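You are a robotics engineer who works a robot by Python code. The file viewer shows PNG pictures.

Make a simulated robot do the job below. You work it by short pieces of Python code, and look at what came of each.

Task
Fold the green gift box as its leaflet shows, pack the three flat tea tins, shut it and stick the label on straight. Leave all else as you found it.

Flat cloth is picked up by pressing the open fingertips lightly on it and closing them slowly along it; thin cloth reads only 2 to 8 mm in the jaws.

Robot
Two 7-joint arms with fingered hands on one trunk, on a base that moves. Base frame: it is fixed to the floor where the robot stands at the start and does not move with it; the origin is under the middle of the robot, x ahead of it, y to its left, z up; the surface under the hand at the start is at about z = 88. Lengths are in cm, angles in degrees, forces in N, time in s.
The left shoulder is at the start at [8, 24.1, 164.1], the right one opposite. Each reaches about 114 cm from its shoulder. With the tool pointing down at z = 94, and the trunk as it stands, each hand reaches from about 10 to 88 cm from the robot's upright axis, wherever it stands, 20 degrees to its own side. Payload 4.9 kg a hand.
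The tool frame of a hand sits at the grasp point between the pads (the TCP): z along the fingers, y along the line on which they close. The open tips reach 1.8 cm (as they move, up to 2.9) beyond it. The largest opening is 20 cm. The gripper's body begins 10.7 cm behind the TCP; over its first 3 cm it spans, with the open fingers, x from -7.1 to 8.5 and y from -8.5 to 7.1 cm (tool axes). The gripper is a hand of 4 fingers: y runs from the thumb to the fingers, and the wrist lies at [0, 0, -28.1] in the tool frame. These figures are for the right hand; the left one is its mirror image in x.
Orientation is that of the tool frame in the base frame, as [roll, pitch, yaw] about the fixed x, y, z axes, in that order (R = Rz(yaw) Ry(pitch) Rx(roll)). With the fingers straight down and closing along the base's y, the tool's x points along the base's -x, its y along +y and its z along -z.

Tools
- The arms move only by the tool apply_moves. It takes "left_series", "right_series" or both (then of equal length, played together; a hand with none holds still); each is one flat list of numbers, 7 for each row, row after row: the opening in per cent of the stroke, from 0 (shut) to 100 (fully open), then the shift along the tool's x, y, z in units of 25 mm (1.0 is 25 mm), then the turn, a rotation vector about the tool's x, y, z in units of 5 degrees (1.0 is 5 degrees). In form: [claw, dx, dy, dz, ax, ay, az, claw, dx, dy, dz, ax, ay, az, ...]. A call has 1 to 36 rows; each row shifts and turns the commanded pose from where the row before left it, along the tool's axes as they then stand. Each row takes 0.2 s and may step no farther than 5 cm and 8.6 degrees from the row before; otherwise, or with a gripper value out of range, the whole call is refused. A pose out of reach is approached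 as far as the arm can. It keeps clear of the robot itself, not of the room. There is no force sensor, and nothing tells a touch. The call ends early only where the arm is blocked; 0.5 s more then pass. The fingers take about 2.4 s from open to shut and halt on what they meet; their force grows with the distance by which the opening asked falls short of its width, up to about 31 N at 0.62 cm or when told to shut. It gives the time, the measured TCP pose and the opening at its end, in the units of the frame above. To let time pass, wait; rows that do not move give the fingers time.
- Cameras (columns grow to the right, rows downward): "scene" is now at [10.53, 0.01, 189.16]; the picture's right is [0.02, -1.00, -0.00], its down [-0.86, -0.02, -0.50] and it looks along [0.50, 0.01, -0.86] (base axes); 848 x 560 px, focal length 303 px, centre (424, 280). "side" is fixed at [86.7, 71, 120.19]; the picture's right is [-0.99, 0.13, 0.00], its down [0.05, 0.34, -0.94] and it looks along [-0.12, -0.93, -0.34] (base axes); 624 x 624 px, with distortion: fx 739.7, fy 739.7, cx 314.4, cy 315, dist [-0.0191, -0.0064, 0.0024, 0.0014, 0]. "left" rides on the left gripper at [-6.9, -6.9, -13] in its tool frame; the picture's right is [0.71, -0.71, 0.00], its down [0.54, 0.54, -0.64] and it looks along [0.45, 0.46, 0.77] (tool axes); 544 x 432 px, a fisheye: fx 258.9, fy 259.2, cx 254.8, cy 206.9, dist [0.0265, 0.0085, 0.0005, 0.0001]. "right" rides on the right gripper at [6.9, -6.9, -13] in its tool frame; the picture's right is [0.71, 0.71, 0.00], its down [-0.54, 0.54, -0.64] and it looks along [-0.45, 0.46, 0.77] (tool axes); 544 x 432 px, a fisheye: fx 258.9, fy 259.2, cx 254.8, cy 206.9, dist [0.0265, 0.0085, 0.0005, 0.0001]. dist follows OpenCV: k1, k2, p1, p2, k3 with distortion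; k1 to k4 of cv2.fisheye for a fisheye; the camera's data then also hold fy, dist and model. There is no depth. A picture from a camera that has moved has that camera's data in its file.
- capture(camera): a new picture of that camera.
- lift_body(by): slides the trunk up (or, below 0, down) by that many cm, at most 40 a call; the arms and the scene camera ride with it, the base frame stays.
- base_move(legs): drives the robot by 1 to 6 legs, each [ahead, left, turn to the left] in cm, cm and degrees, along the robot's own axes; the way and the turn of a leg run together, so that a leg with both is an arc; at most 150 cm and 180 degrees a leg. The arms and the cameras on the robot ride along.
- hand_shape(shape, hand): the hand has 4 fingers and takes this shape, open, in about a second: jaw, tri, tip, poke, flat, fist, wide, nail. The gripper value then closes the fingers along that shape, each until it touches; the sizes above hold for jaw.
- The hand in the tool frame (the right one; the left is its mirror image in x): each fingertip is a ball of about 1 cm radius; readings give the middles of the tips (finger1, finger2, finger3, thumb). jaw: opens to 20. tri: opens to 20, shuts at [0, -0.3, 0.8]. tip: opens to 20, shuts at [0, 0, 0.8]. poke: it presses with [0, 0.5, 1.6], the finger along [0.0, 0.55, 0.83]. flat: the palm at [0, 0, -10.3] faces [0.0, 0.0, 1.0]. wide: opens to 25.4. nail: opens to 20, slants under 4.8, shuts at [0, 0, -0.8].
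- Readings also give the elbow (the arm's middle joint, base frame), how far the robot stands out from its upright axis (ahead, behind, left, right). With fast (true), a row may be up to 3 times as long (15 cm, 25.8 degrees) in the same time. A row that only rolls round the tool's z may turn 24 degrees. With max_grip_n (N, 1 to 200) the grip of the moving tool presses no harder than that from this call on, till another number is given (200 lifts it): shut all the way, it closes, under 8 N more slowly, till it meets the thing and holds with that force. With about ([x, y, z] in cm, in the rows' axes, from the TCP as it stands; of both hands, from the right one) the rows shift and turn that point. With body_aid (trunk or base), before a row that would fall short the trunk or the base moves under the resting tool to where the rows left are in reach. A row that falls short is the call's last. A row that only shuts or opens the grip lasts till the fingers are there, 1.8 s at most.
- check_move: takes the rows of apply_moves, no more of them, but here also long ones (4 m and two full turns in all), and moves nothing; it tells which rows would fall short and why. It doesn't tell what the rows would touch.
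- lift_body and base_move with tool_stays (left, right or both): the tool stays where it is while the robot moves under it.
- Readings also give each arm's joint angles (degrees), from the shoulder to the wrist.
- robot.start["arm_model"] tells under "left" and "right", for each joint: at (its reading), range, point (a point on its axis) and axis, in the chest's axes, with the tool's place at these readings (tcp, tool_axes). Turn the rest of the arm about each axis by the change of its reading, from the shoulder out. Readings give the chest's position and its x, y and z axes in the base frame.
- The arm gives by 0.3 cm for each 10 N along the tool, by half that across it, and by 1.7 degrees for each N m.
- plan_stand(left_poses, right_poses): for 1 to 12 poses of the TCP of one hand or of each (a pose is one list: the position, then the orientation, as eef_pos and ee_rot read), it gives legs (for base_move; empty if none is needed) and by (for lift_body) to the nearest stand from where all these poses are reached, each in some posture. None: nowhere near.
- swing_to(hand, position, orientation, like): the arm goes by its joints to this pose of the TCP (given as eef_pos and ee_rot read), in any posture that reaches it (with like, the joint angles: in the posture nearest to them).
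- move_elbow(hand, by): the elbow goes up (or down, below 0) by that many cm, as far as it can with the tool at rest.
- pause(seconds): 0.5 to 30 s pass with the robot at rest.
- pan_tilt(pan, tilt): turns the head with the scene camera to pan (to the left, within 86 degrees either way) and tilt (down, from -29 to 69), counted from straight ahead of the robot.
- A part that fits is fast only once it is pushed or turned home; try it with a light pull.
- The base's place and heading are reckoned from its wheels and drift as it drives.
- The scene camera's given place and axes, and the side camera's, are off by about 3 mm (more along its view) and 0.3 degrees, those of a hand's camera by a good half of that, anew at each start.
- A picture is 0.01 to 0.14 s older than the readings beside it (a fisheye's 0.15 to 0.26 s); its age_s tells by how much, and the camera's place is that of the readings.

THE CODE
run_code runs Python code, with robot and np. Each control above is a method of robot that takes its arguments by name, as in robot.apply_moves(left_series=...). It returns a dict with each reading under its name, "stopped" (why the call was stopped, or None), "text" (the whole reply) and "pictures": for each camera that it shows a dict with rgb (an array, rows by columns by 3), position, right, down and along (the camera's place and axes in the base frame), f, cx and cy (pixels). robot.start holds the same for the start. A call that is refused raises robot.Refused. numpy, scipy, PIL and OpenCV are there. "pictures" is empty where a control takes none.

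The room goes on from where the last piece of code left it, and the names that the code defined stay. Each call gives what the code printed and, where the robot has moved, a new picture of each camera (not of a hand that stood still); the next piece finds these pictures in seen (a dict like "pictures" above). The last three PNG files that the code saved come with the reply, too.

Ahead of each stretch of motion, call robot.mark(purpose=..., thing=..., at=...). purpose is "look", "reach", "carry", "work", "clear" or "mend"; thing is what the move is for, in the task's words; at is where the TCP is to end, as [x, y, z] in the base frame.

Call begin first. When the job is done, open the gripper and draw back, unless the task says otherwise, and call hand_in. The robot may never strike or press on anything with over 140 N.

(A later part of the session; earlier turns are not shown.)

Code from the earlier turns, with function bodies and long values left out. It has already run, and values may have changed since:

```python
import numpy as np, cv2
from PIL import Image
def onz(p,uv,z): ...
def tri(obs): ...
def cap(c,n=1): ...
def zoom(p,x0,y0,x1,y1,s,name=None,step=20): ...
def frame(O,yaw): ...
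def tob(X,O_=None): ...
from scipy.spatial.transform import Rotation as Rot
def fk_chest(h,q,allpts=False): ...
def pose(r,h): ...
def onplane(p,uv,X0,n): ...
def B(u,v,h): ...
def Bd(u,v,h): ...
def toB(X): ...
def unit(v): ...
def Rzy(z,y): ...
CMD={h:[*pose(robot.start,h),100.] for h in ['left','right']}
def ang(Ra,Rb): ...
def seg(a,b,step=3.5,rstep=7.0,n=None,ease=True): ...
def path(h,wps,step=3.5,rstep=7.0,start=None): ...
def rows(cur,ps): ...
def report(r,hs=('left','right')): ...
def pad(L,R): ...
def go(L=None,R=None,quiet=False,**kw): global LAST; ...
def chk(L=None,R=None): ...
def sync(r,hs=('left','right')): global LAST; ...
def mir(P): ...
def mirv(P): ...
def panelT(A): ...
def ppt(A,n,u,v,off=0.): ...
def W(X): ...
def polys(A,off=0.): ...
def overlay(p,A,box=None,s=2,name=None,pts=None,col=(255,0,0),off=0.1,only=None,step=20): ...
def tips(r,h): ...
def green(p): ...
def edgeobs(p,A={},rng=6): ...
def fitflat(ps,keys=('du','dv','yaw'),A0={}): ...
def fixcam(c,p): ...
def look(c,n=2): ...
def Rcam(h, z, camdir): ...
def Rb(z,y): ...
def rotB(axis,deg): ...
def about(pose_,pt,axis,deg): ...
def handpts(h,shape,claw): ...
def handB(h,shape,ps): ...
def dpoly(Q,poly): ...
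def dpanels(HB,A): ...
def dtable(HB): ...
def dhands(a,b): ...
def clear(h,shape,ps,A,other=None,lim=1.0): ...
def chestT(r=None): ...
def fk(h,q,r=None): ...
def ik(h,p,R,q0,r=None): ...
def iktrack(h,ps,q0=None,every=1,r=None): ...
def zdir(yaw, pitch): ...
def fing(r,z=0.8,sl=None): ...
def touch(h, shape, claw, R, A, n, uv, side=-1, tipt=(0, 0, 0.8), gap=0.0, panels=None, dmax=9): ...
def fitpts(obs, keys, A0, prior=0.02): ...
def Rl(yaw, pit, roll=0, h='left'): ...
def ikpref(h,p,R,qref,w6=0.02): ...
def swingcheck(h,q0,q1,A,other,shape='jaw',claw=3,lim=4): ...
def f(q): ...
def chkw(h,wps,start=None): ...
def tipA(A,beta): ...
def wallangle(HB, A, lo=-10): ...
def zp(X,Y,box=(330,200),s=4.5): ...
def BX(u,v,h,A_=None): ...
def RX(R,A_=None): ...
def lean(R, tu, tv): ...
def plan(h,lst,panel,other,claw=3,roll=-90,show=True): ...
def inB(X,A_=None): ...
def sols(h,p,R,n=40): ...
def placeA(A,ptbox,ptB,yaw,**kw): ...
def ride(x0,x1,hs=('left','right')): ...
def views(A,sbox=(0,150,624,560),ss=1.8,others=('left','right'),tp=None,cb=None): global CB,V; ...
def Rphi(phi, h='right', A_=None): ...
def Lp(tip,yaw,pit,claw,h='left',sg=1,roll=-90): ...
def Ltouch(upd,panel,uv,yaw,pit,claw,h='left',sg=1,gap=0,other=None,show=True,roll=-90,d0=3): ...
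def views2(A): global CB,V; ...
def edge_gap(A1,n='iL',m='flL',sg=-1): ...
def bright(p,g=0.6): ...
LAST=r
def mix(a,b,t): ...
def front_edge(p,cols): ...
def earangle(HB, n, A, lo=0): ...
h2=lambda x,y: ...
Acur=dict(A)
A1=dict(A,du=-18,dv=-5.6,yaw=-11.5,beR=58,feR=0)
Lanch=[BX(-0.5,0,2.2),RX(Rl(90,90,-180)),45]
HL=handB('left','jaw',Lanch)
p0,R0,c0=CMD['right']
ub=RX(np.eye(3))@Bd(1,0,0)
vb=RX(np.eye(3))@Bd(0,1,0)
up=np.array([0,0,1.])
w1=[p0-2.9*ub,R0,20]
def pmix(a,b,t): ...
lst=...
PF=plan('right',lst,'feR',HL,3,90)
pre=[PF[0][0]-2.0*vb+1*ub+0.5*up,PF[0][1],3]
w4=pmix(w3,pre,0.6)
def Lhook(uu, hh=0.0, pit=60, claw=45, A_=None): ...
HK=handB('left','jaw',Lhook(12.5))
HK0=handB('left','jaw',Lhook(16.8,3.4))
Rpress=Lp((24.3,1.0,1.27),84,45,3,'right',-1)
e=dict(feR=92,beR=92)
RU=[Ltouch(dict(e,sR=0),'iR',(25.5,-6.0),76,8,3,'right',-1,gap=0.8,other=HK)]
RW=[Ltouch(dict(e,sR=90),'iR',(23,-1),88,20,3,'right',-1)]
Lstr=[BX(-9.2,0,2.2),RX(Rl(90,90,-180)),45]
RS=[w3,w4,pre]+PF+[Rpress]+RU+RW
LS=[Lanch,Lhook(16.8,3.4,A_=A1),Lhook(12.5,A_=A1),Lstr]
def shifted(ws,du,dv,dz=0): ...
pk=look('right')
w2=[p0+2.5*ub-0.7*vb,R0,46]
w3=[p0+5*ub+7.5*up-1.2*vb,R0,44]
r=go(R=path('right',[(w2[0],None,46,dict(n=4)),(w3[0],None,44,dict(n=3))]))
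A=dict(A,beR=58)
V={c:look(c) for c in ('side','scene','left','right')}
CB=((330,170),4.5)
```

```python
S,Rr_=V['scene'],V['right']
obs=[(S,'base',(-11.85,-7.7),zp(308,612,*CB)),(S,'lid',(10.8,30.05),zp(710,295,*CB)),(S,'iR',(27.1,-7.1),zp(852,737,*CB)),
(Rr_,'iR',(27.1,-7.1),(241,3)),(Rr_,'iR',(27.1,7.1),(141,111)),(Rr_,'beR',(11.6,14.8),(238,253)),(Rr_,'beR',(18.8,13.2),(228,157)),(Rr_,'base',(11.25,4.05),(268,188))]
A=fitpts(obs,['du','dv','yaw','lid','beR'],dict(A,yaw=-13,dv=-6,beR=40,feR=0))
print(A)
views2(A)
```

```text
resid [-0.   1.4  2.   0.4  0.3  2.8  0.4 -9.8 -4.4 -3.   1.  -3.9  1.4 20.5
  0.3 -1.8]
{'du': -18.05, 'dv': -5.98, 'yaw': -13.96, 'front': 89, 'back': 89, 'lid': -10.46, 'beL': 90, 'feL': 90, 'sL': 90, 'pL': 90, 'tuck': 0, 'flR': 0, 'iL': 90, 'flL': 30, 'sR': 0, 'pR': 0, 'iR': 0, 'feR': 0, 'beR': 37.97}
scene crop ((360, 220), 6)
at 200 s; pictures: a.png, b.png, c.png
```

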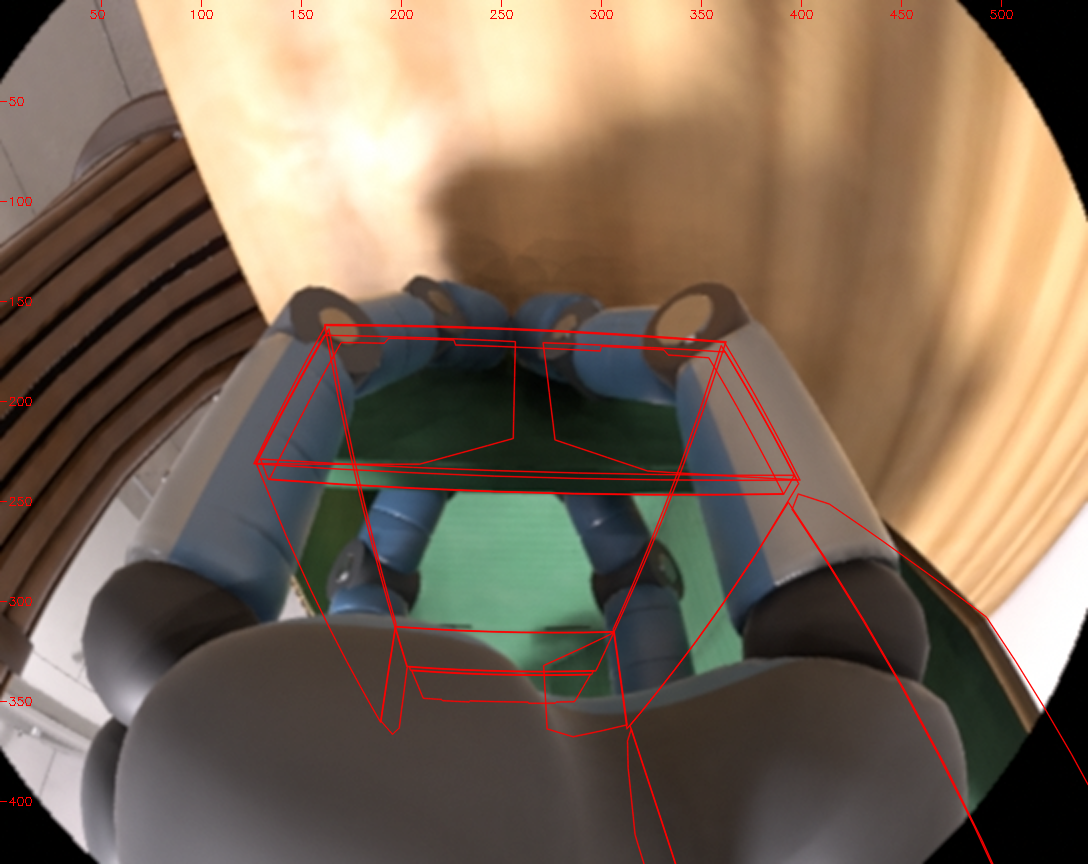

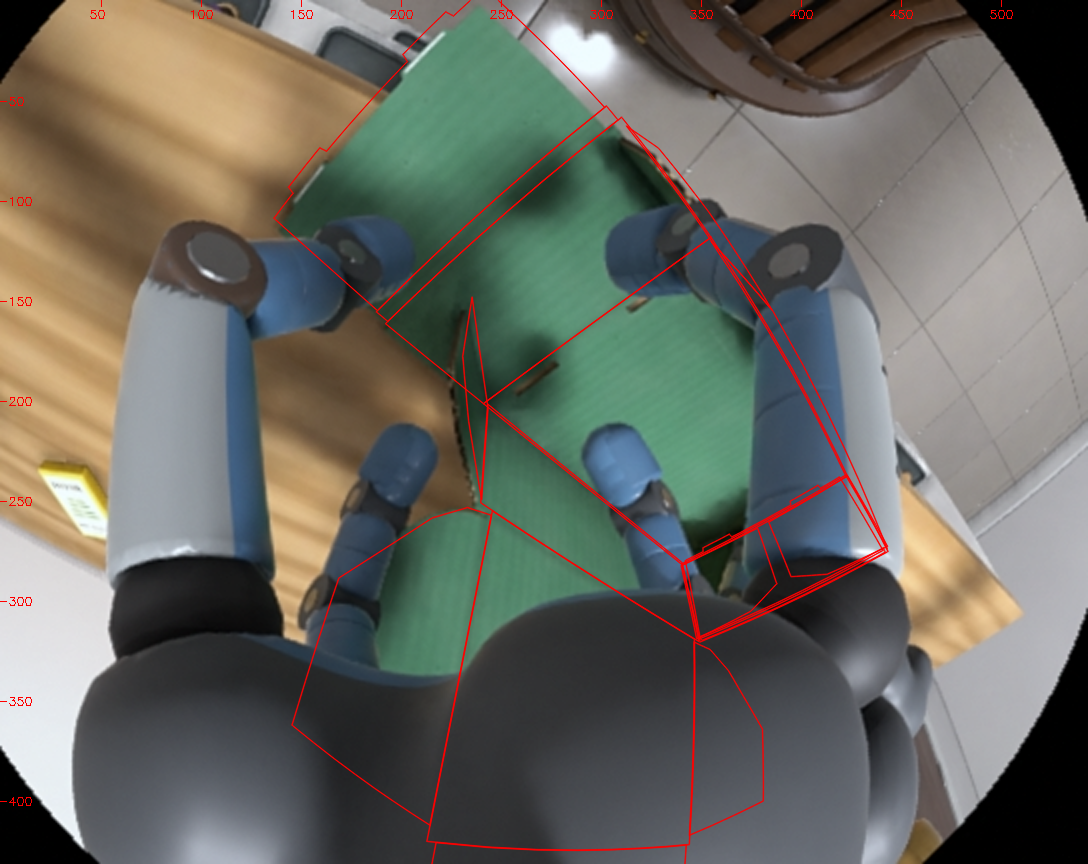

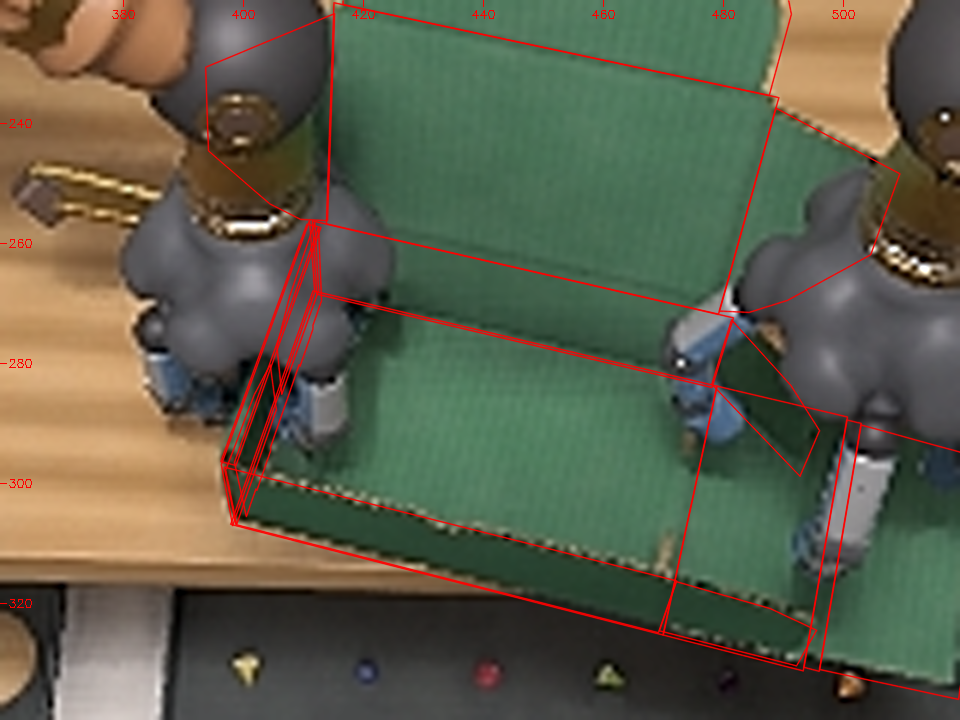

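```python
A=dict(A,yaw=-13.4,dv=-5.9,beR=33)
x0=LAST['robot x, y, heading']
robot.mark(purpose='reach',thing='green gift box: front right ear',at=[float(x) for x in CMD['right'][0]+Bd(0,-10,0)])
r=robot.base_move(legs=[[-10,0,0]],tool_stays='left')
print(r['stopped'],r['robot x, y, heading']); sync(r); report(r)
views(A)
```

```text
None [5.61, 38.37, -14.2]
left tcp [-29.4   -3.75   3.71] err [0. 0. 0.] rot err 0.0 gap 1.88 jaw q [19.7, 83.4, -126.7, 82.8, -93.5, 52.7, 99.5]
right tcp [ -0.78 -19.68  10.65] err [0. 0. 0.] rot err 0.0 gap 8.76 jaw q [63.2, 57.7, -107.7, 119.7, 53.3, -92.0, -16.6]
t 203.6 stopped None chest [6.22, 38.25, 152.5]
scene crop ((330, 150), 4.5)
at 204 s; pictures: scene, right, side, a.png, b.png, c.png
```

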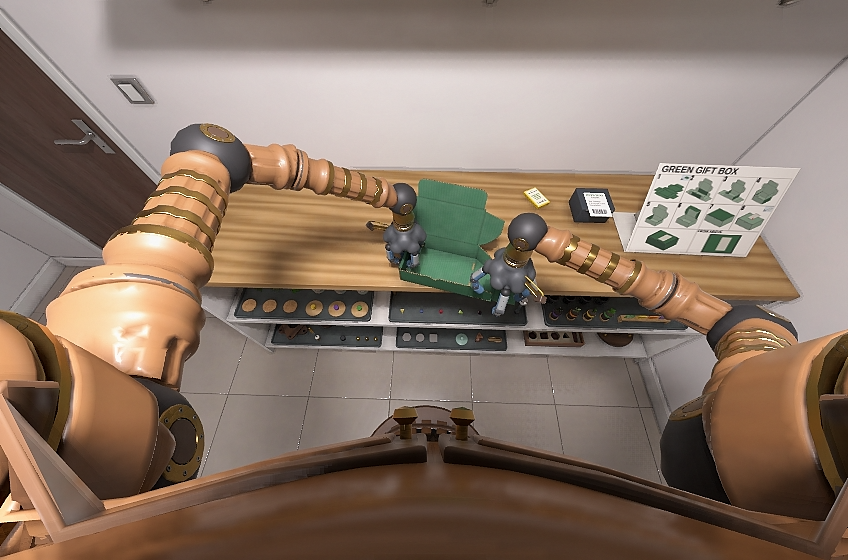

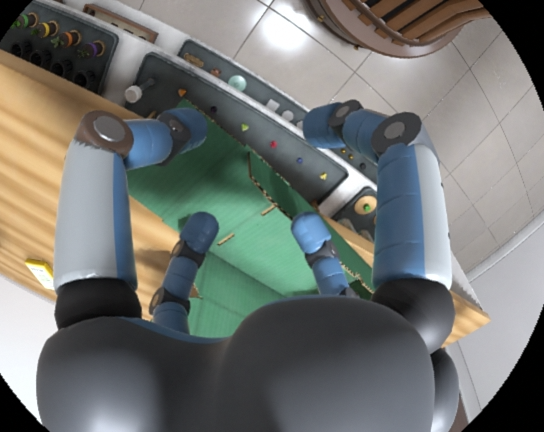

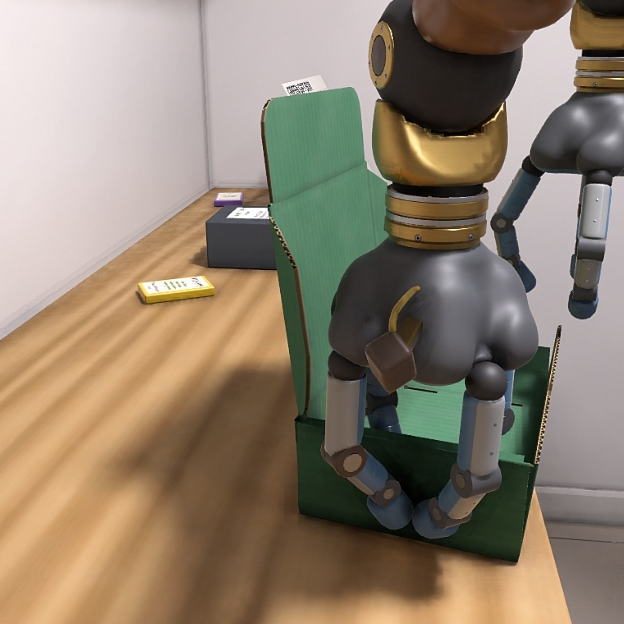

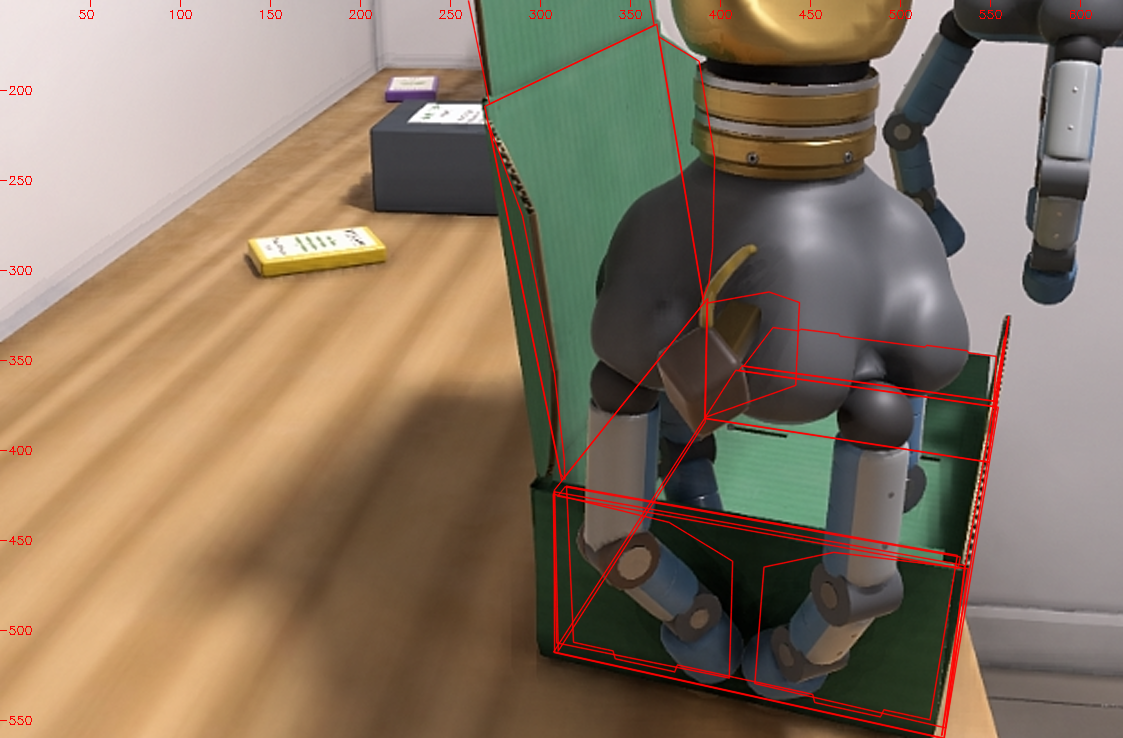

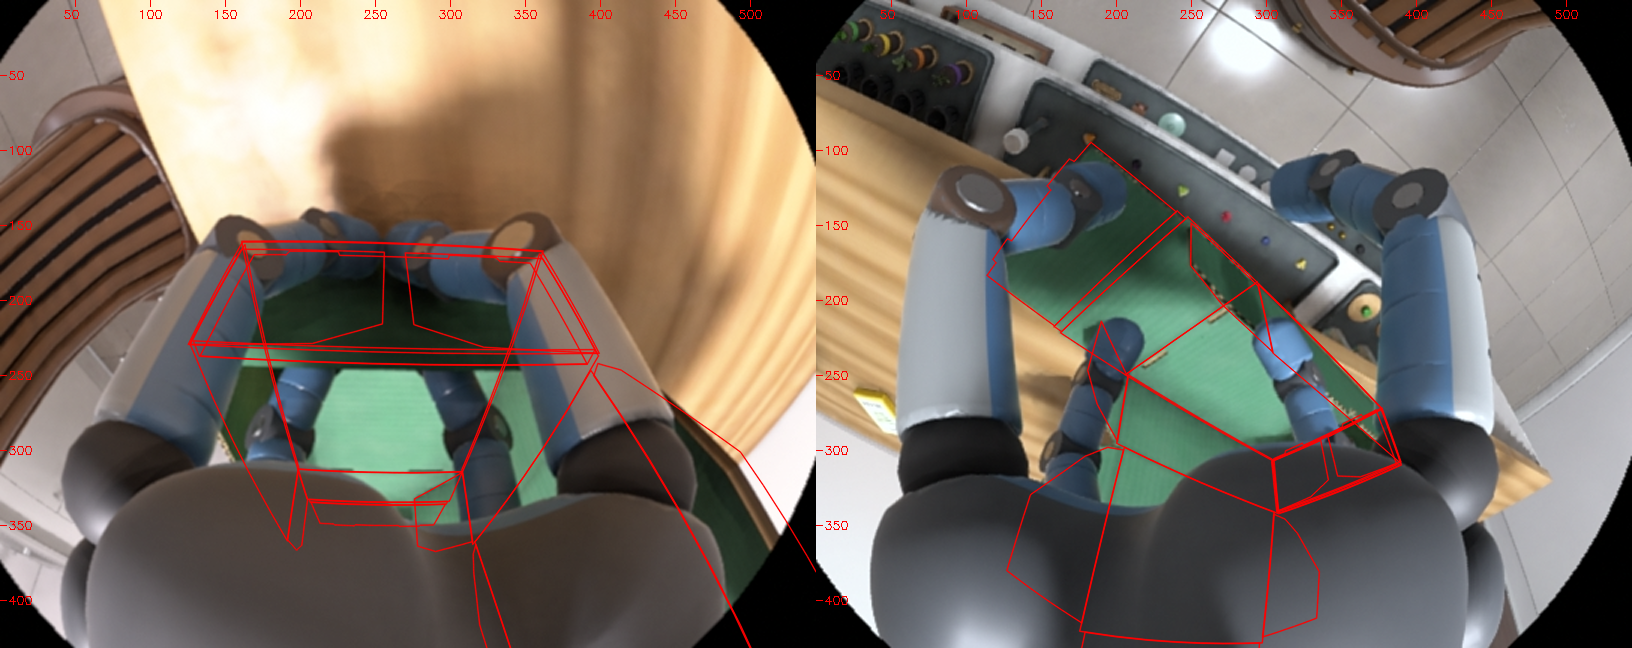

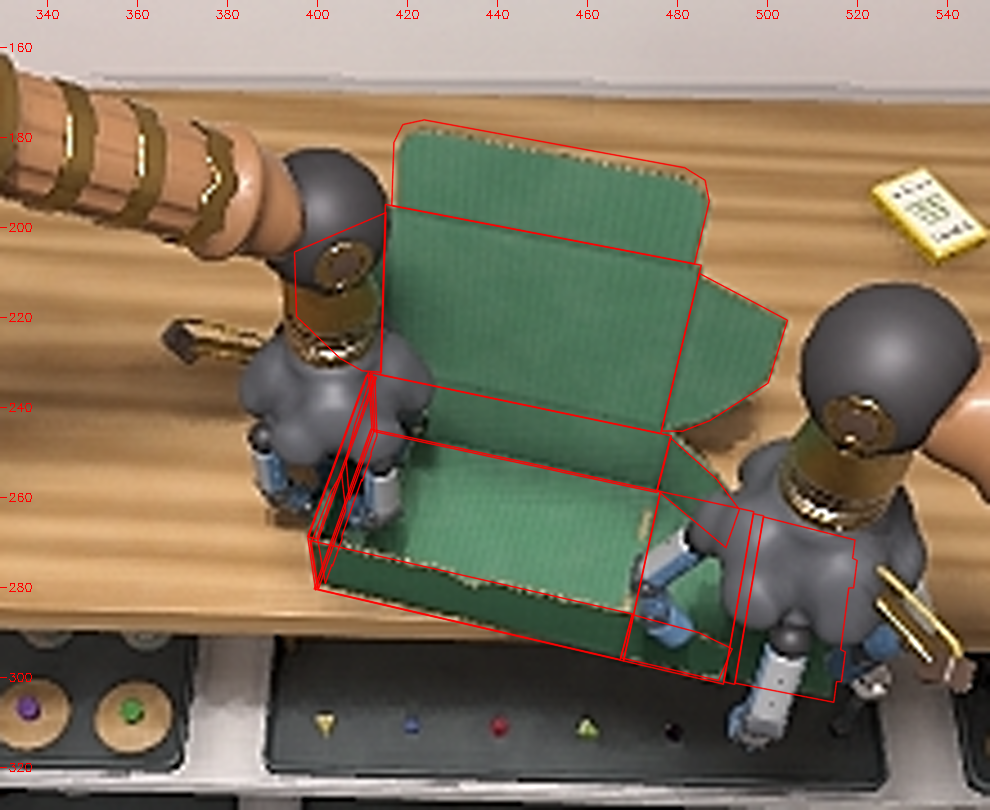

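```python
A=dict(A,du=-17.85,dv=-5.8,yaw=-13.3,beR=25)
ub=RX(np.eye(3))@Bd(1,0,0); vb=RX(np.eye(3))@Bd(0,1,0)
RL=RX(Rl(90,90,-180))
l0=CMD['left']; print(inB(l0[0]))
LW=[(l0[0]+0.5*up,None,22,dict(n=2)),(BX(-11.2,-0.3,10.0),RL,22),(BX(-8,-0.3,10.6),RL,26),(BX(-3.5,-0.2,10.2),RL,36),(BX(-0.8,0,6),RL,43),(BX(-0.5,0,2.6),RL,43),(BX(-0.5,0,1.35),RL,43,dict(n=2))]
PL=path('left',LW)
for w in PL: print(inB(w[0]).round(1),round(w[2]),clear('left','jaw',w,A))
HL=handB('left','jaw',PL[-1])
lst=[(dict(feR=0),(16.4,-11.7),(-62,40)),(dict(feR=20),(16.4,-11.7),(-66,40)),(dict(feR=45),(16.4,-11.7),(-73,40)),(dict(feR=70),(16.4,-11.7),(-80,40)),(dict(feR=95),(16.2,-11.7),(-86,40)),(dict(feR=114),(16.0,-11.7),(-88,40))]
PF=plan('right',lst,'feR',HL,3,90)
lst=[(dict(beR=25,feR=58),(16.4,11.7),(-104,40)),(dict(beR=45,feR=58),(16.4,11.7),(-102,40)),(dict(beR=70,feR=58),(16.4,11.7),(-98,40)),(dict(beR=95,feR=58),(16.2,11.7),(-94,40)),(dict(beR=114,feR=58),(16.0,11.7),(-92,40))]
PB=plan('right',lst,'beR',HL,3,90)
pre=[PF[0][0]-1.5*vb+0.7*ub+0.3*up,PF[0][1],3]
r0=CMD['right']; w4=pmix(r0,pre,0.6); w4[0]=w4[0]+3.0*up-1.5*vb; w4[2]=12
PR=path('right',[w4,pre])
for w in PR: print(inB(w[0]).round(1),round(w[2]),clear('right','jaw',w,A))
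print(chkw('right',[w4,pre]+PF+PB)); print(chkw('left',LW))
```

```text
[-11.7145639   -0.66244394   3.71      ]
[-11.7  -0.7   4. ] 15  feL:0.5(f2d@-17.0,-10.6+) beL:0.4(f3d@-18.2,10.6+) sL:0.4(f1d@-14.9,-2.5-) iL:-0.2(f3d@-24.3,1.2-)
[-11.7  -0.7   4.2] 22  feL:1.0(f2d@-16.5,-10.9+) beL:0.8(f3d@-17.7,10.9+) sL:0.8(f1d@-15.1,-3.0-) iL:0.3(f3d@-24.1,1.7-)
[-11.5  -0.5   7.1] 22  feL:0.9(f1d@-16.6,-13.8-) beL:0.9(thd@-17.7,13.8-) flL:0.9(thp@-17.8,20.8+) sL:0.6(f1d@-18.0,-2.8-) pL:0.9(f3d@-21.8,1.8+) iL:0.6(f3d@-21.2,1.8-)
[-11.2  -0.3  10. ] 22  flL:0.5(thp@-17.6,21.6+)
[-8.  -0.3 10.6] 26 
[-5.8 -0.2 10.4] 31 
[-3.5 -0.2 10.2] 36 
[-2.1 -0.1  8.1] 40 
[-0.8 -0.   6. ] 43 
[-0.5  0.   2.6] 43  base:0.5(f1d@-4.2,-3.7+) back:1.0(thp@-6.0,15.2+) lid:1.0(thp@-6.0,14.8+) table:0.7(f1d)
[-0.5  0.   2. ] 43  base:-0.2(f1d@-4.2,-3.7+) front:1.0(f2p@5.0,-14.6+) back:1.0(thp@-6.0,14.6+) table:0.1(f1d)
[-0.5  0.   1.3] 43  base:-0.8(f1d@-4.2,-3.7+) front:1.0(f2p@5.0,-13.9+) back:1.0(thp@-6.0,13.9+) table:-0.6(f1d)
{'feR': 0} 2.8 [ 16.9 -10.9   4.6]  feR:-0.0(f2d@17.1,-13.8-) hands:9.7(f1d/f2p)
{'feR': 20} 2.6 [17.6 -8.8  4.6]  feR:-0.0(f2d@17.5,-13.8-) hands:9.5(f1d/f2p)
{'feR': 45} 2.2 [17.1 -6.1  4.7]  feR:-0.0(f2d@17.9,-13.8-) hands:8.6(f1d/f2p)
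{'feR': 70} 1.9 [15.7 -4.   4.7]  feR:-0.0(f2d@17.2,-12.4-) hands:7.2(f1d/f2p)
{'feR': 95} 1.9 [13.7 -3.1  4.7]  feR:-0.0(f1d@15.4,-12.4-) hands:5.4(f1d/f2p)
{'feR': 114} 2.1 [12.3 -2.9  4.7]  feR:-0.0(f1d@15.4,-12.4-) hands:4.2(f1d/f2p)
{'beR': 25, 'feR': 58} 2.7 [17.7  8.3  4.6]  beR:-0.0(f1d@17.4,13.8-) hands:9.6(f2d/f3p)
{'beR': 45, 'feR': 58} 2.3 [17.2  6.1  4.7]  beR:-0.0(f1d@17.8,13.8-) hands:8.7(f2d/f3p)
{'beR': 70, 'feR': 58} 1.9 [15.7  4.   4.7]  beR:-0.0(f1d@17.2,12.4-) flR:0.4(f2p@16.5,18.0+) hands:7.2(f2d/f3p)
{'beR': 95, 'feR': 58} 1.9 [13.7  3.1  4.7]  beR:-0.0(f2d@15.4,12.4-) flR:0.4(f2p@14.8,17.8+) hands:5.4(f2d/f3p)
{'beR': 114, 'feR': 58} 2.1 [12.3  2.9  4.7]  feR:1.0(thm@21.0,-11.8+) beR:-0.0(f2d@15.4,12.4-) flR:0.6(f2p@13.5,17.7+) hands:4.2(f2d/f3p)
[ 19.6 -10.   10.6] 40 
[ 19.5 -10.4  10.5] 36 
[ 19.3 -10.8  10.5] 32 
[ 19.2 -11.2  10.4] 28 
[ 19.  -11.6  10.4] 24 
[ 18.8 -12.   10.3] 20 
[ 18.7 -12.4  10.2] 16 
[ 18.5 -12.8  10.2] 12 
[ 18.3 -12.7   9.1] 10 
[ 18.2 -12.6   8.1] 8 
[ 18.  -12.6   7. ] 7 
[ 17.8 -12.5   5.9] 5 
[ 17.6 -12.4   4.9] 3 
every row is in reach
Traceback (most recent call last):
  File "code127", line 17, in <module>
    print(chkw('right',[w4,pre]+PF+PB)); print(chkw('left',LW))
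                                               ~~~~^^^^^^^^^^^
  File "code38", line 4, in chkw
    a={h+'_series':rows(CMD[h],[[np.array(w[0]),w[1],CMD[h][2] if w[2] is None else w[2]] for w in wps])}
                   ~~~~^^^^^^^^^^^^^^^^^^^^^^^^^^^^^^^^^^^^^^^^^^^^^^^^^^^^^^^^^^^^^^^^^^^^^^^^^^^^^^^^^
  File "code7", line 32, in rows
    d=R.T@(q-p)/2.5; w=np.degrees(Rot.from_matrix(R.T@S).as_rotvec())/5
                                                  ~~~^~
ValueError: matmul: Input operand 1 does not have enough dimensions (has 0, gufunc core with signature (n?,k),(k,m?)->(n?,m?) requires 1)
at 204 s; pictures: scene, side
```

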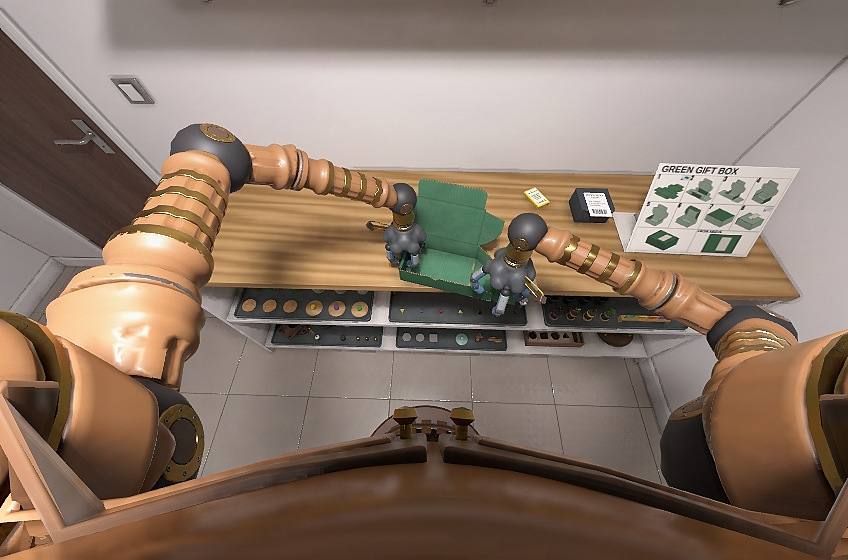

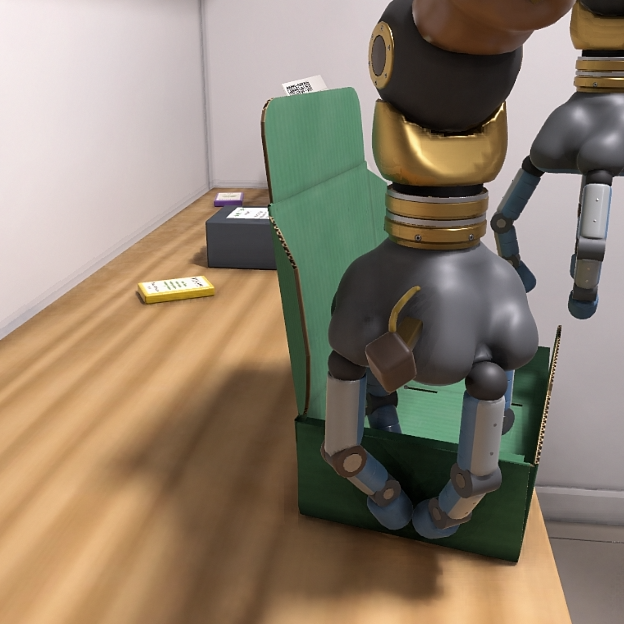

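```python
robot.mark(purpose='reach',thing='green gift box: front right ear',at=[float(x) for x in pre[0]])
r=go(L=PL,R=PR)
print(inB(tips(r,'left')).round(1))
views(A)
```

```text
left tcp [-18.11  -5.57   2.16] err [0.23 0.12 0.81] rot err 0.2 gap 8.7 jaw q [8.1, 79.8, -124.3, 75.7, -92.3, 54.3, 102.5]
right tcp [ -3.51 -22.1    4.77] err [ 0.02 -0.17 -0.11] rot err 0.4 gap 1.11 jaw q [107.0, 49.8, -136.9, 119.0, 50.5, -31.7, 21.1]
t 206.7 stopped None chest [5.84, 38.31, 152.62]
[[-4.1 -3.6  1.5]
 [ 3.5 -3.6  1.4]
 [ 3.5  3.8  1.4]
 [-4.   3.8  1.3]]
scene crop ((330, 150), 4.5)
at 207 s; pictures: scene, right, left, side, a.png, b.png, c.png
```

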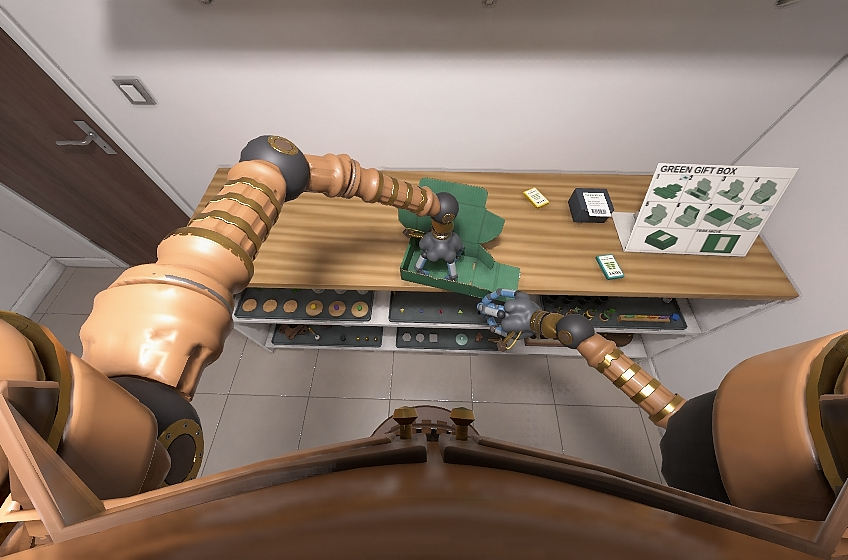

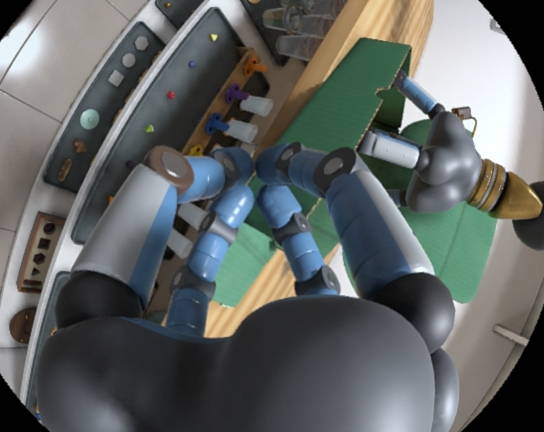

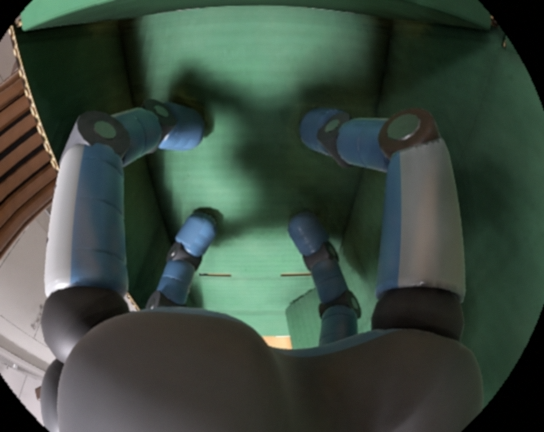

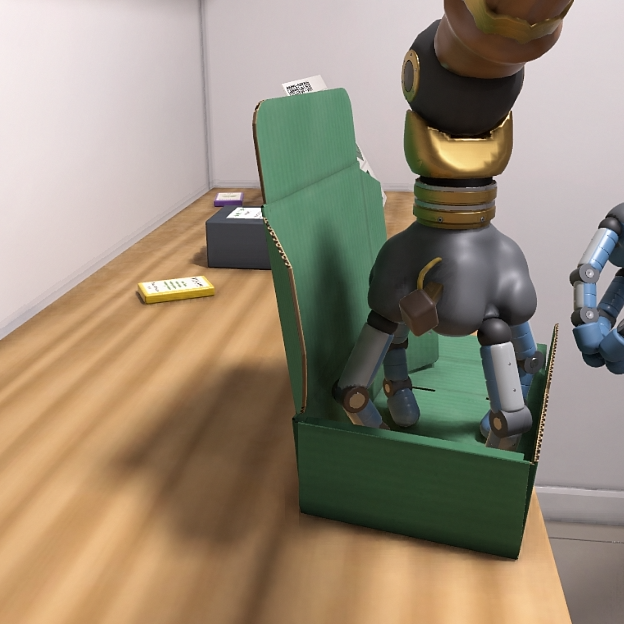

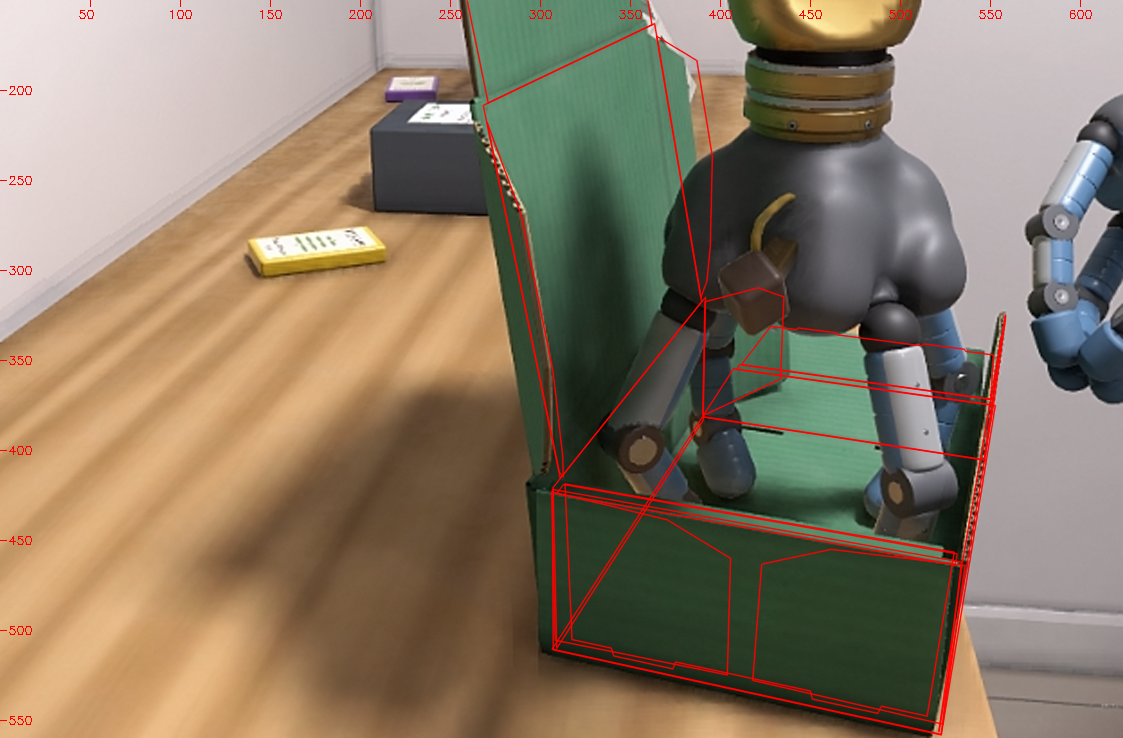

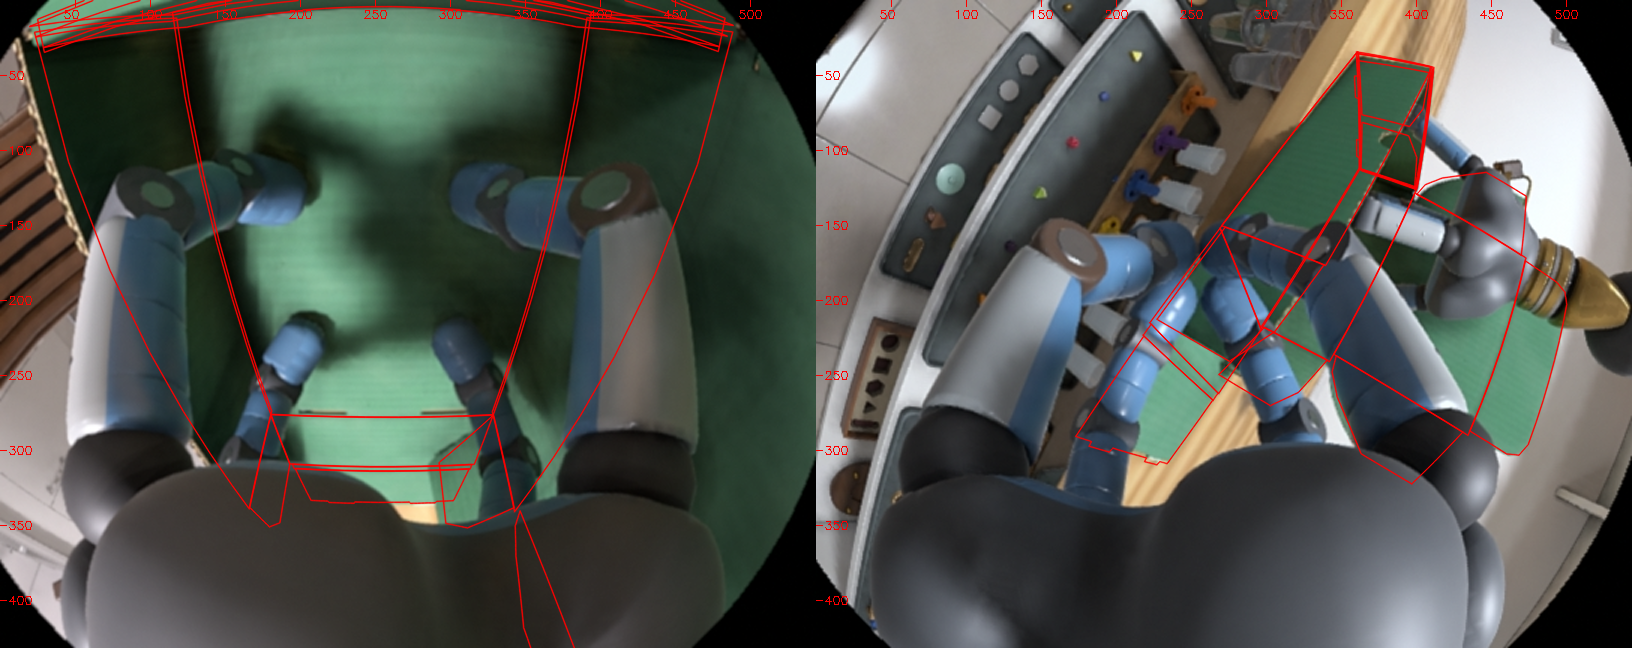

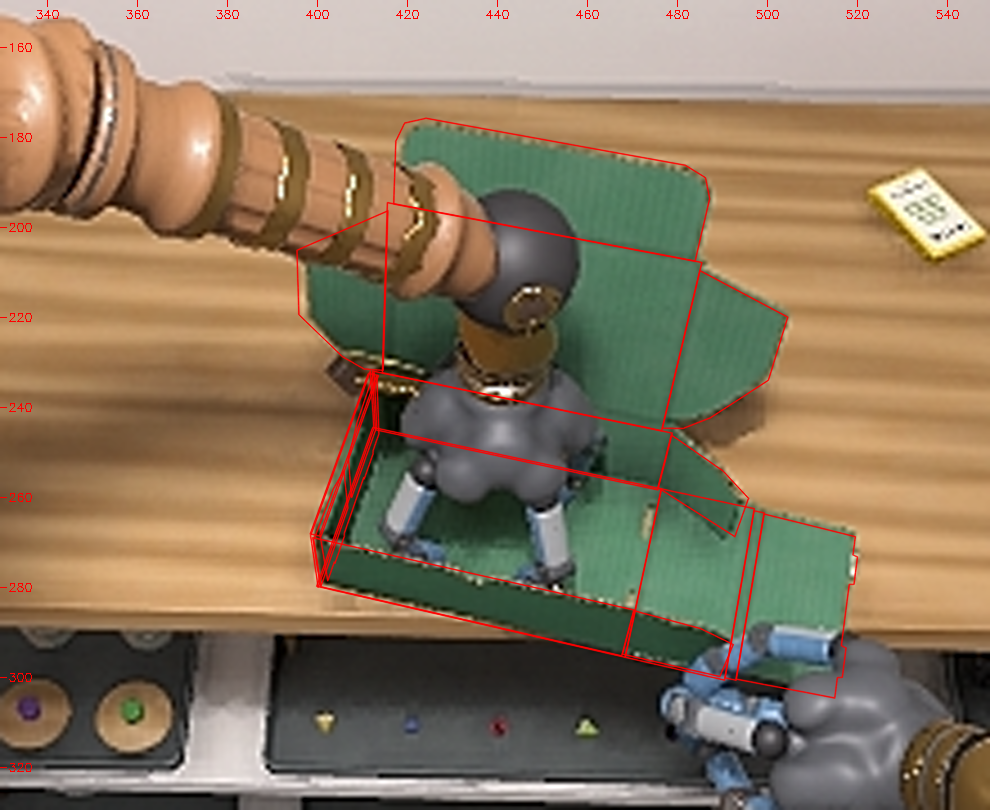

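```python
PRf=path('right',PF,step=1.6)
bk1=[BX(17.8,-2.6,4.8),RX(Rl(-92,40,90,'right')),3]; bk2=[BX(21.6,2.5,4.8),RX(Rl(-99,40,90,'right')),3]
robot.mark(purpose='work',thing='green gift box: front right ear',at=[float(x) for x in PF[-1][0]])
r=go(R=PRf)
pk=look('left'); a_=overlay(pk,dict(A,feR=113),None,1.5,step=50)
pk=look('right'); b_=overlay(pk,dict(A,feR=113),None,1.5,step=50); Image.fromarray(np.hstack([a_,b_])).save('d.png')
overlay(look('scene'),dict(A,feR=113),(330,150,550,330),4.5,'c.png')
report(r,['left'])
```

```text
right tcp [ -6.56 -11.45   4.66] err [-0.05  0.03 -0.06] rot err 0.3 gap 1.04 jaw q [72.2, 57.3, -118.1, 96.8, 99.3, -35.9, -20.2]
t 209.6 stopped None chest [5.86, 38.28, 152.66]
left tcp [-18.1   -5.57   2.18] err [0.24 0.11 0.83] rot err 0.5 gap 8.75 jaw q [8.4, 79.9, -124.2, 76.2, -92.3, 54.2, 102.6]
t 209.6 stopped None chest [5.86, 38.28, 152.66]
at 210 s; pictures: scene, right, side, d.png, c.png
```

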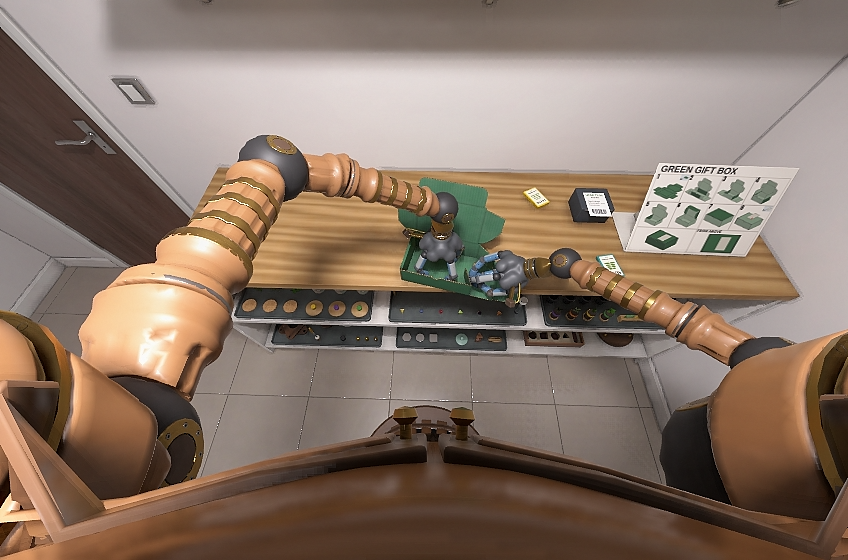

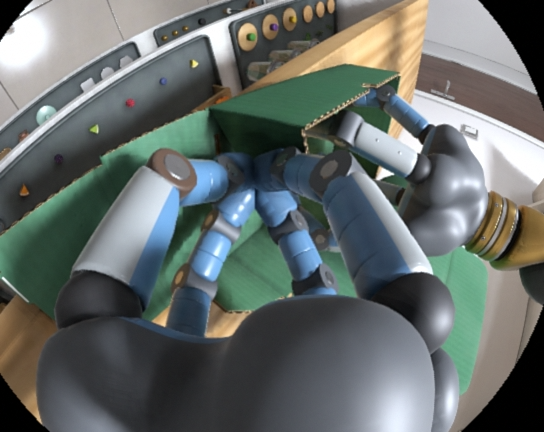

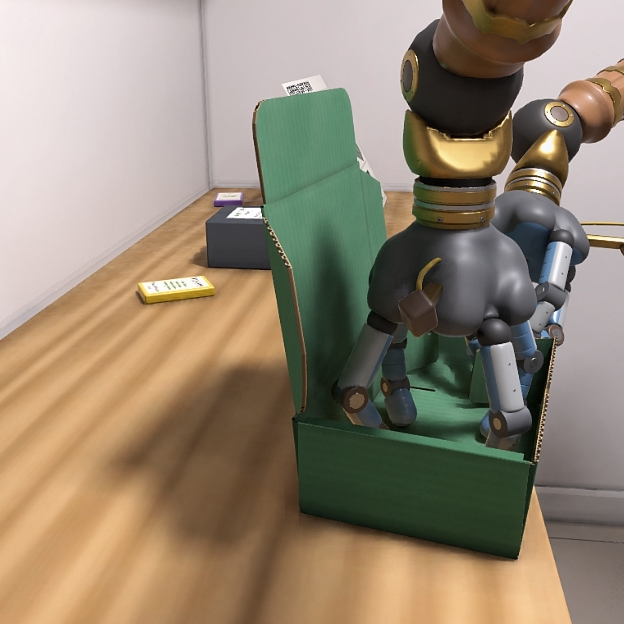

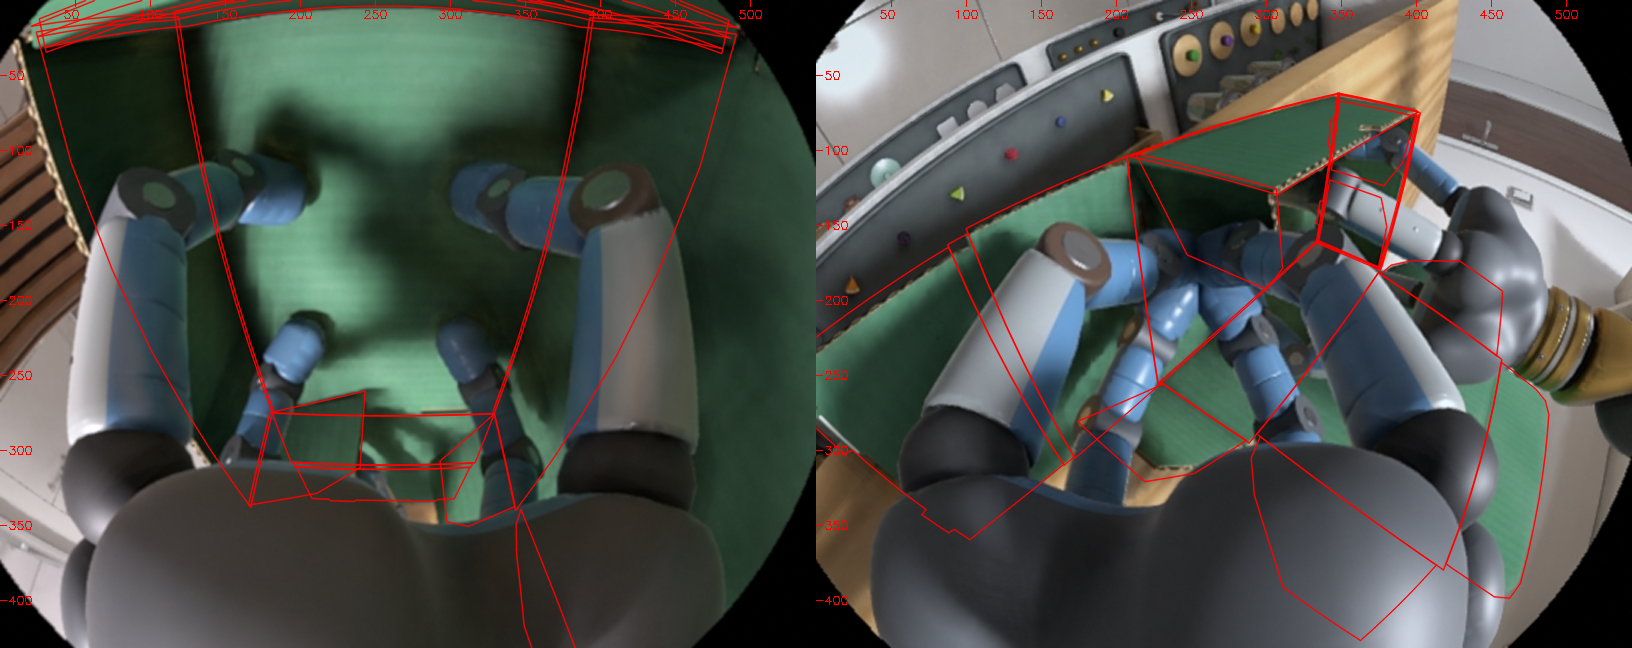

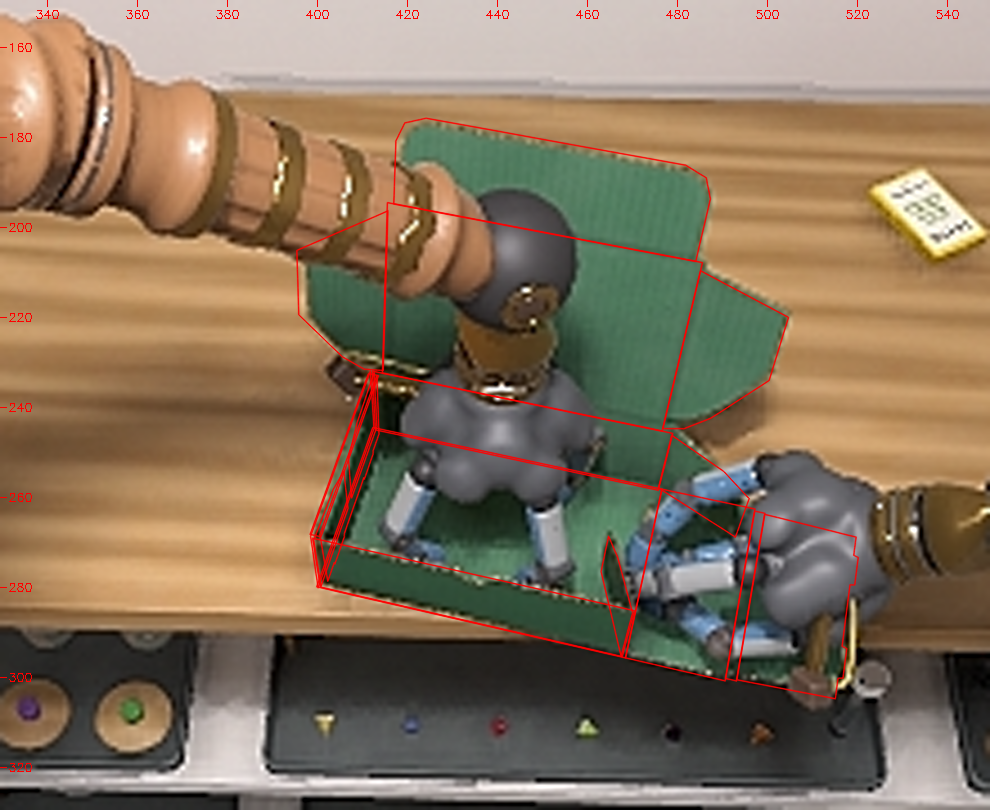

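```python
A=dict(A,feR=58,beR=30)
bk1=[BX(17.6,-2.6,4.8),RX(Rl(-90,40,90,'right')),3]; bk2=[BX(21.4,2.0,4.8),RX(Rl(-97,40,90,'right')),3]; bk3=[BX(21.0,6.6,4.7),RX(Rl(-102,40,90,'right')),3]; bk4=[BX(19.0,8.2,4.6),RX(Rl(-104,40,90,'right')),3]
lst=[(dict(beR=32),(16.4,11.7),(-104,40)),(dict(beR=48),(16.4,11.7),(-102,40)),(dict(beR=70),(16.4,11.7),(-97,40)),(dict(beR=95),(16.2,11.7),(-93,40)),(dict(beR=114),(16.0,11.7),(-92,40))]
PB=plan('right',lst,'beR',HL,3,90)
P1=path('right',[bk1,bk2,bk3,bk4],step=2.6)
for w in P1: print(inB(w[0]).round(1),clear('right','jaw',w,A))
def Rlow(tip,yaw,pit,claw):
    R=RX(Rl(yaw,pit,90,'right')); z=R[:,2]; n=RX(np.eye(3))@Bd(*zdir(yaw,pit-90)); d=max(1+claw/10,1.27)/2**.5
    return [BX(*tip)-0.8*z+d*n,R,claw]
Rp0=Rlow((24.5,3.0,1.35),-88,48,3)
print(inB(Rp0[0]).round(1),toB(Rp0[0]).round(1),clear('right','jaw',Rp0,dict(A,beR=58),handB('left','jaw',Lhook(16.8,3.4))))
print(chkw('right',[bk1,bk2,bk3,bk4]+PB+[Rp0]))
```

```text
{'beR': 32} 2.5 [17.6  7.5  4.6]  beR:-0.0(f1d@17.6,13.8-) hands:9.3(f2d/f3p)
{'beR': 48} 2.2 [17.1  5.8  4.7]  beR:-0.0(f1d@17.9,13.8-) hands:8.5(f2d/f3p)
{'beR': 70} 2.0 [15.7  4.   4.7]  beR:-0.0(f1d@17.2,12.4-) flR:0.5(f2p@16.6,18.0+) hands:7.3(f2d/f3p)
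{'beR': 95} 1.9 [13.7  3.1  4.7]  beR:-0.0(f2d@15.4,12.4-) flR:0.4(f2p@14.8,17.8+) hands:5.4(f2d/f3p)
{'beR': 114} 2.1 [12.3  2.9  4.7]  feR:1.0(thm@21.0,-11.8+) beR:-0.0(f2d@15.4,12.4-) flR:0.6(f2p@13.5,17.7+) hands:4.2(f2d/f3p)
[14.1 -2.8  4.7]  feR:-1.2(thd@16.3,-11.0+)
[15.8 -2.7  4.8]  feR:-0.9(f1d@16.7,-12.5-)
[17.6 -2.6  4.8]  feR:-0.2(f2d@19.3,-12.5-)
[18.9 -1.1  4.8] 
[20.1  0.5  4.8] 
[21.4  2.   4.8] 
[21.2  4.3  4.8]  beR:1.0(f2d@20.1,12.5-)
[21.   6.6  4.7] 
[19.   8.2  4.6] 
[24.4  3.   2.6] [ 6.5 -8.5  2.6]  iR:0.0(f3d@24.5,3.9+) table:0.2(f3d) hands:5.7(f2m/f3d)
every row is in reach
at 210 s; pictures: scene, side
```

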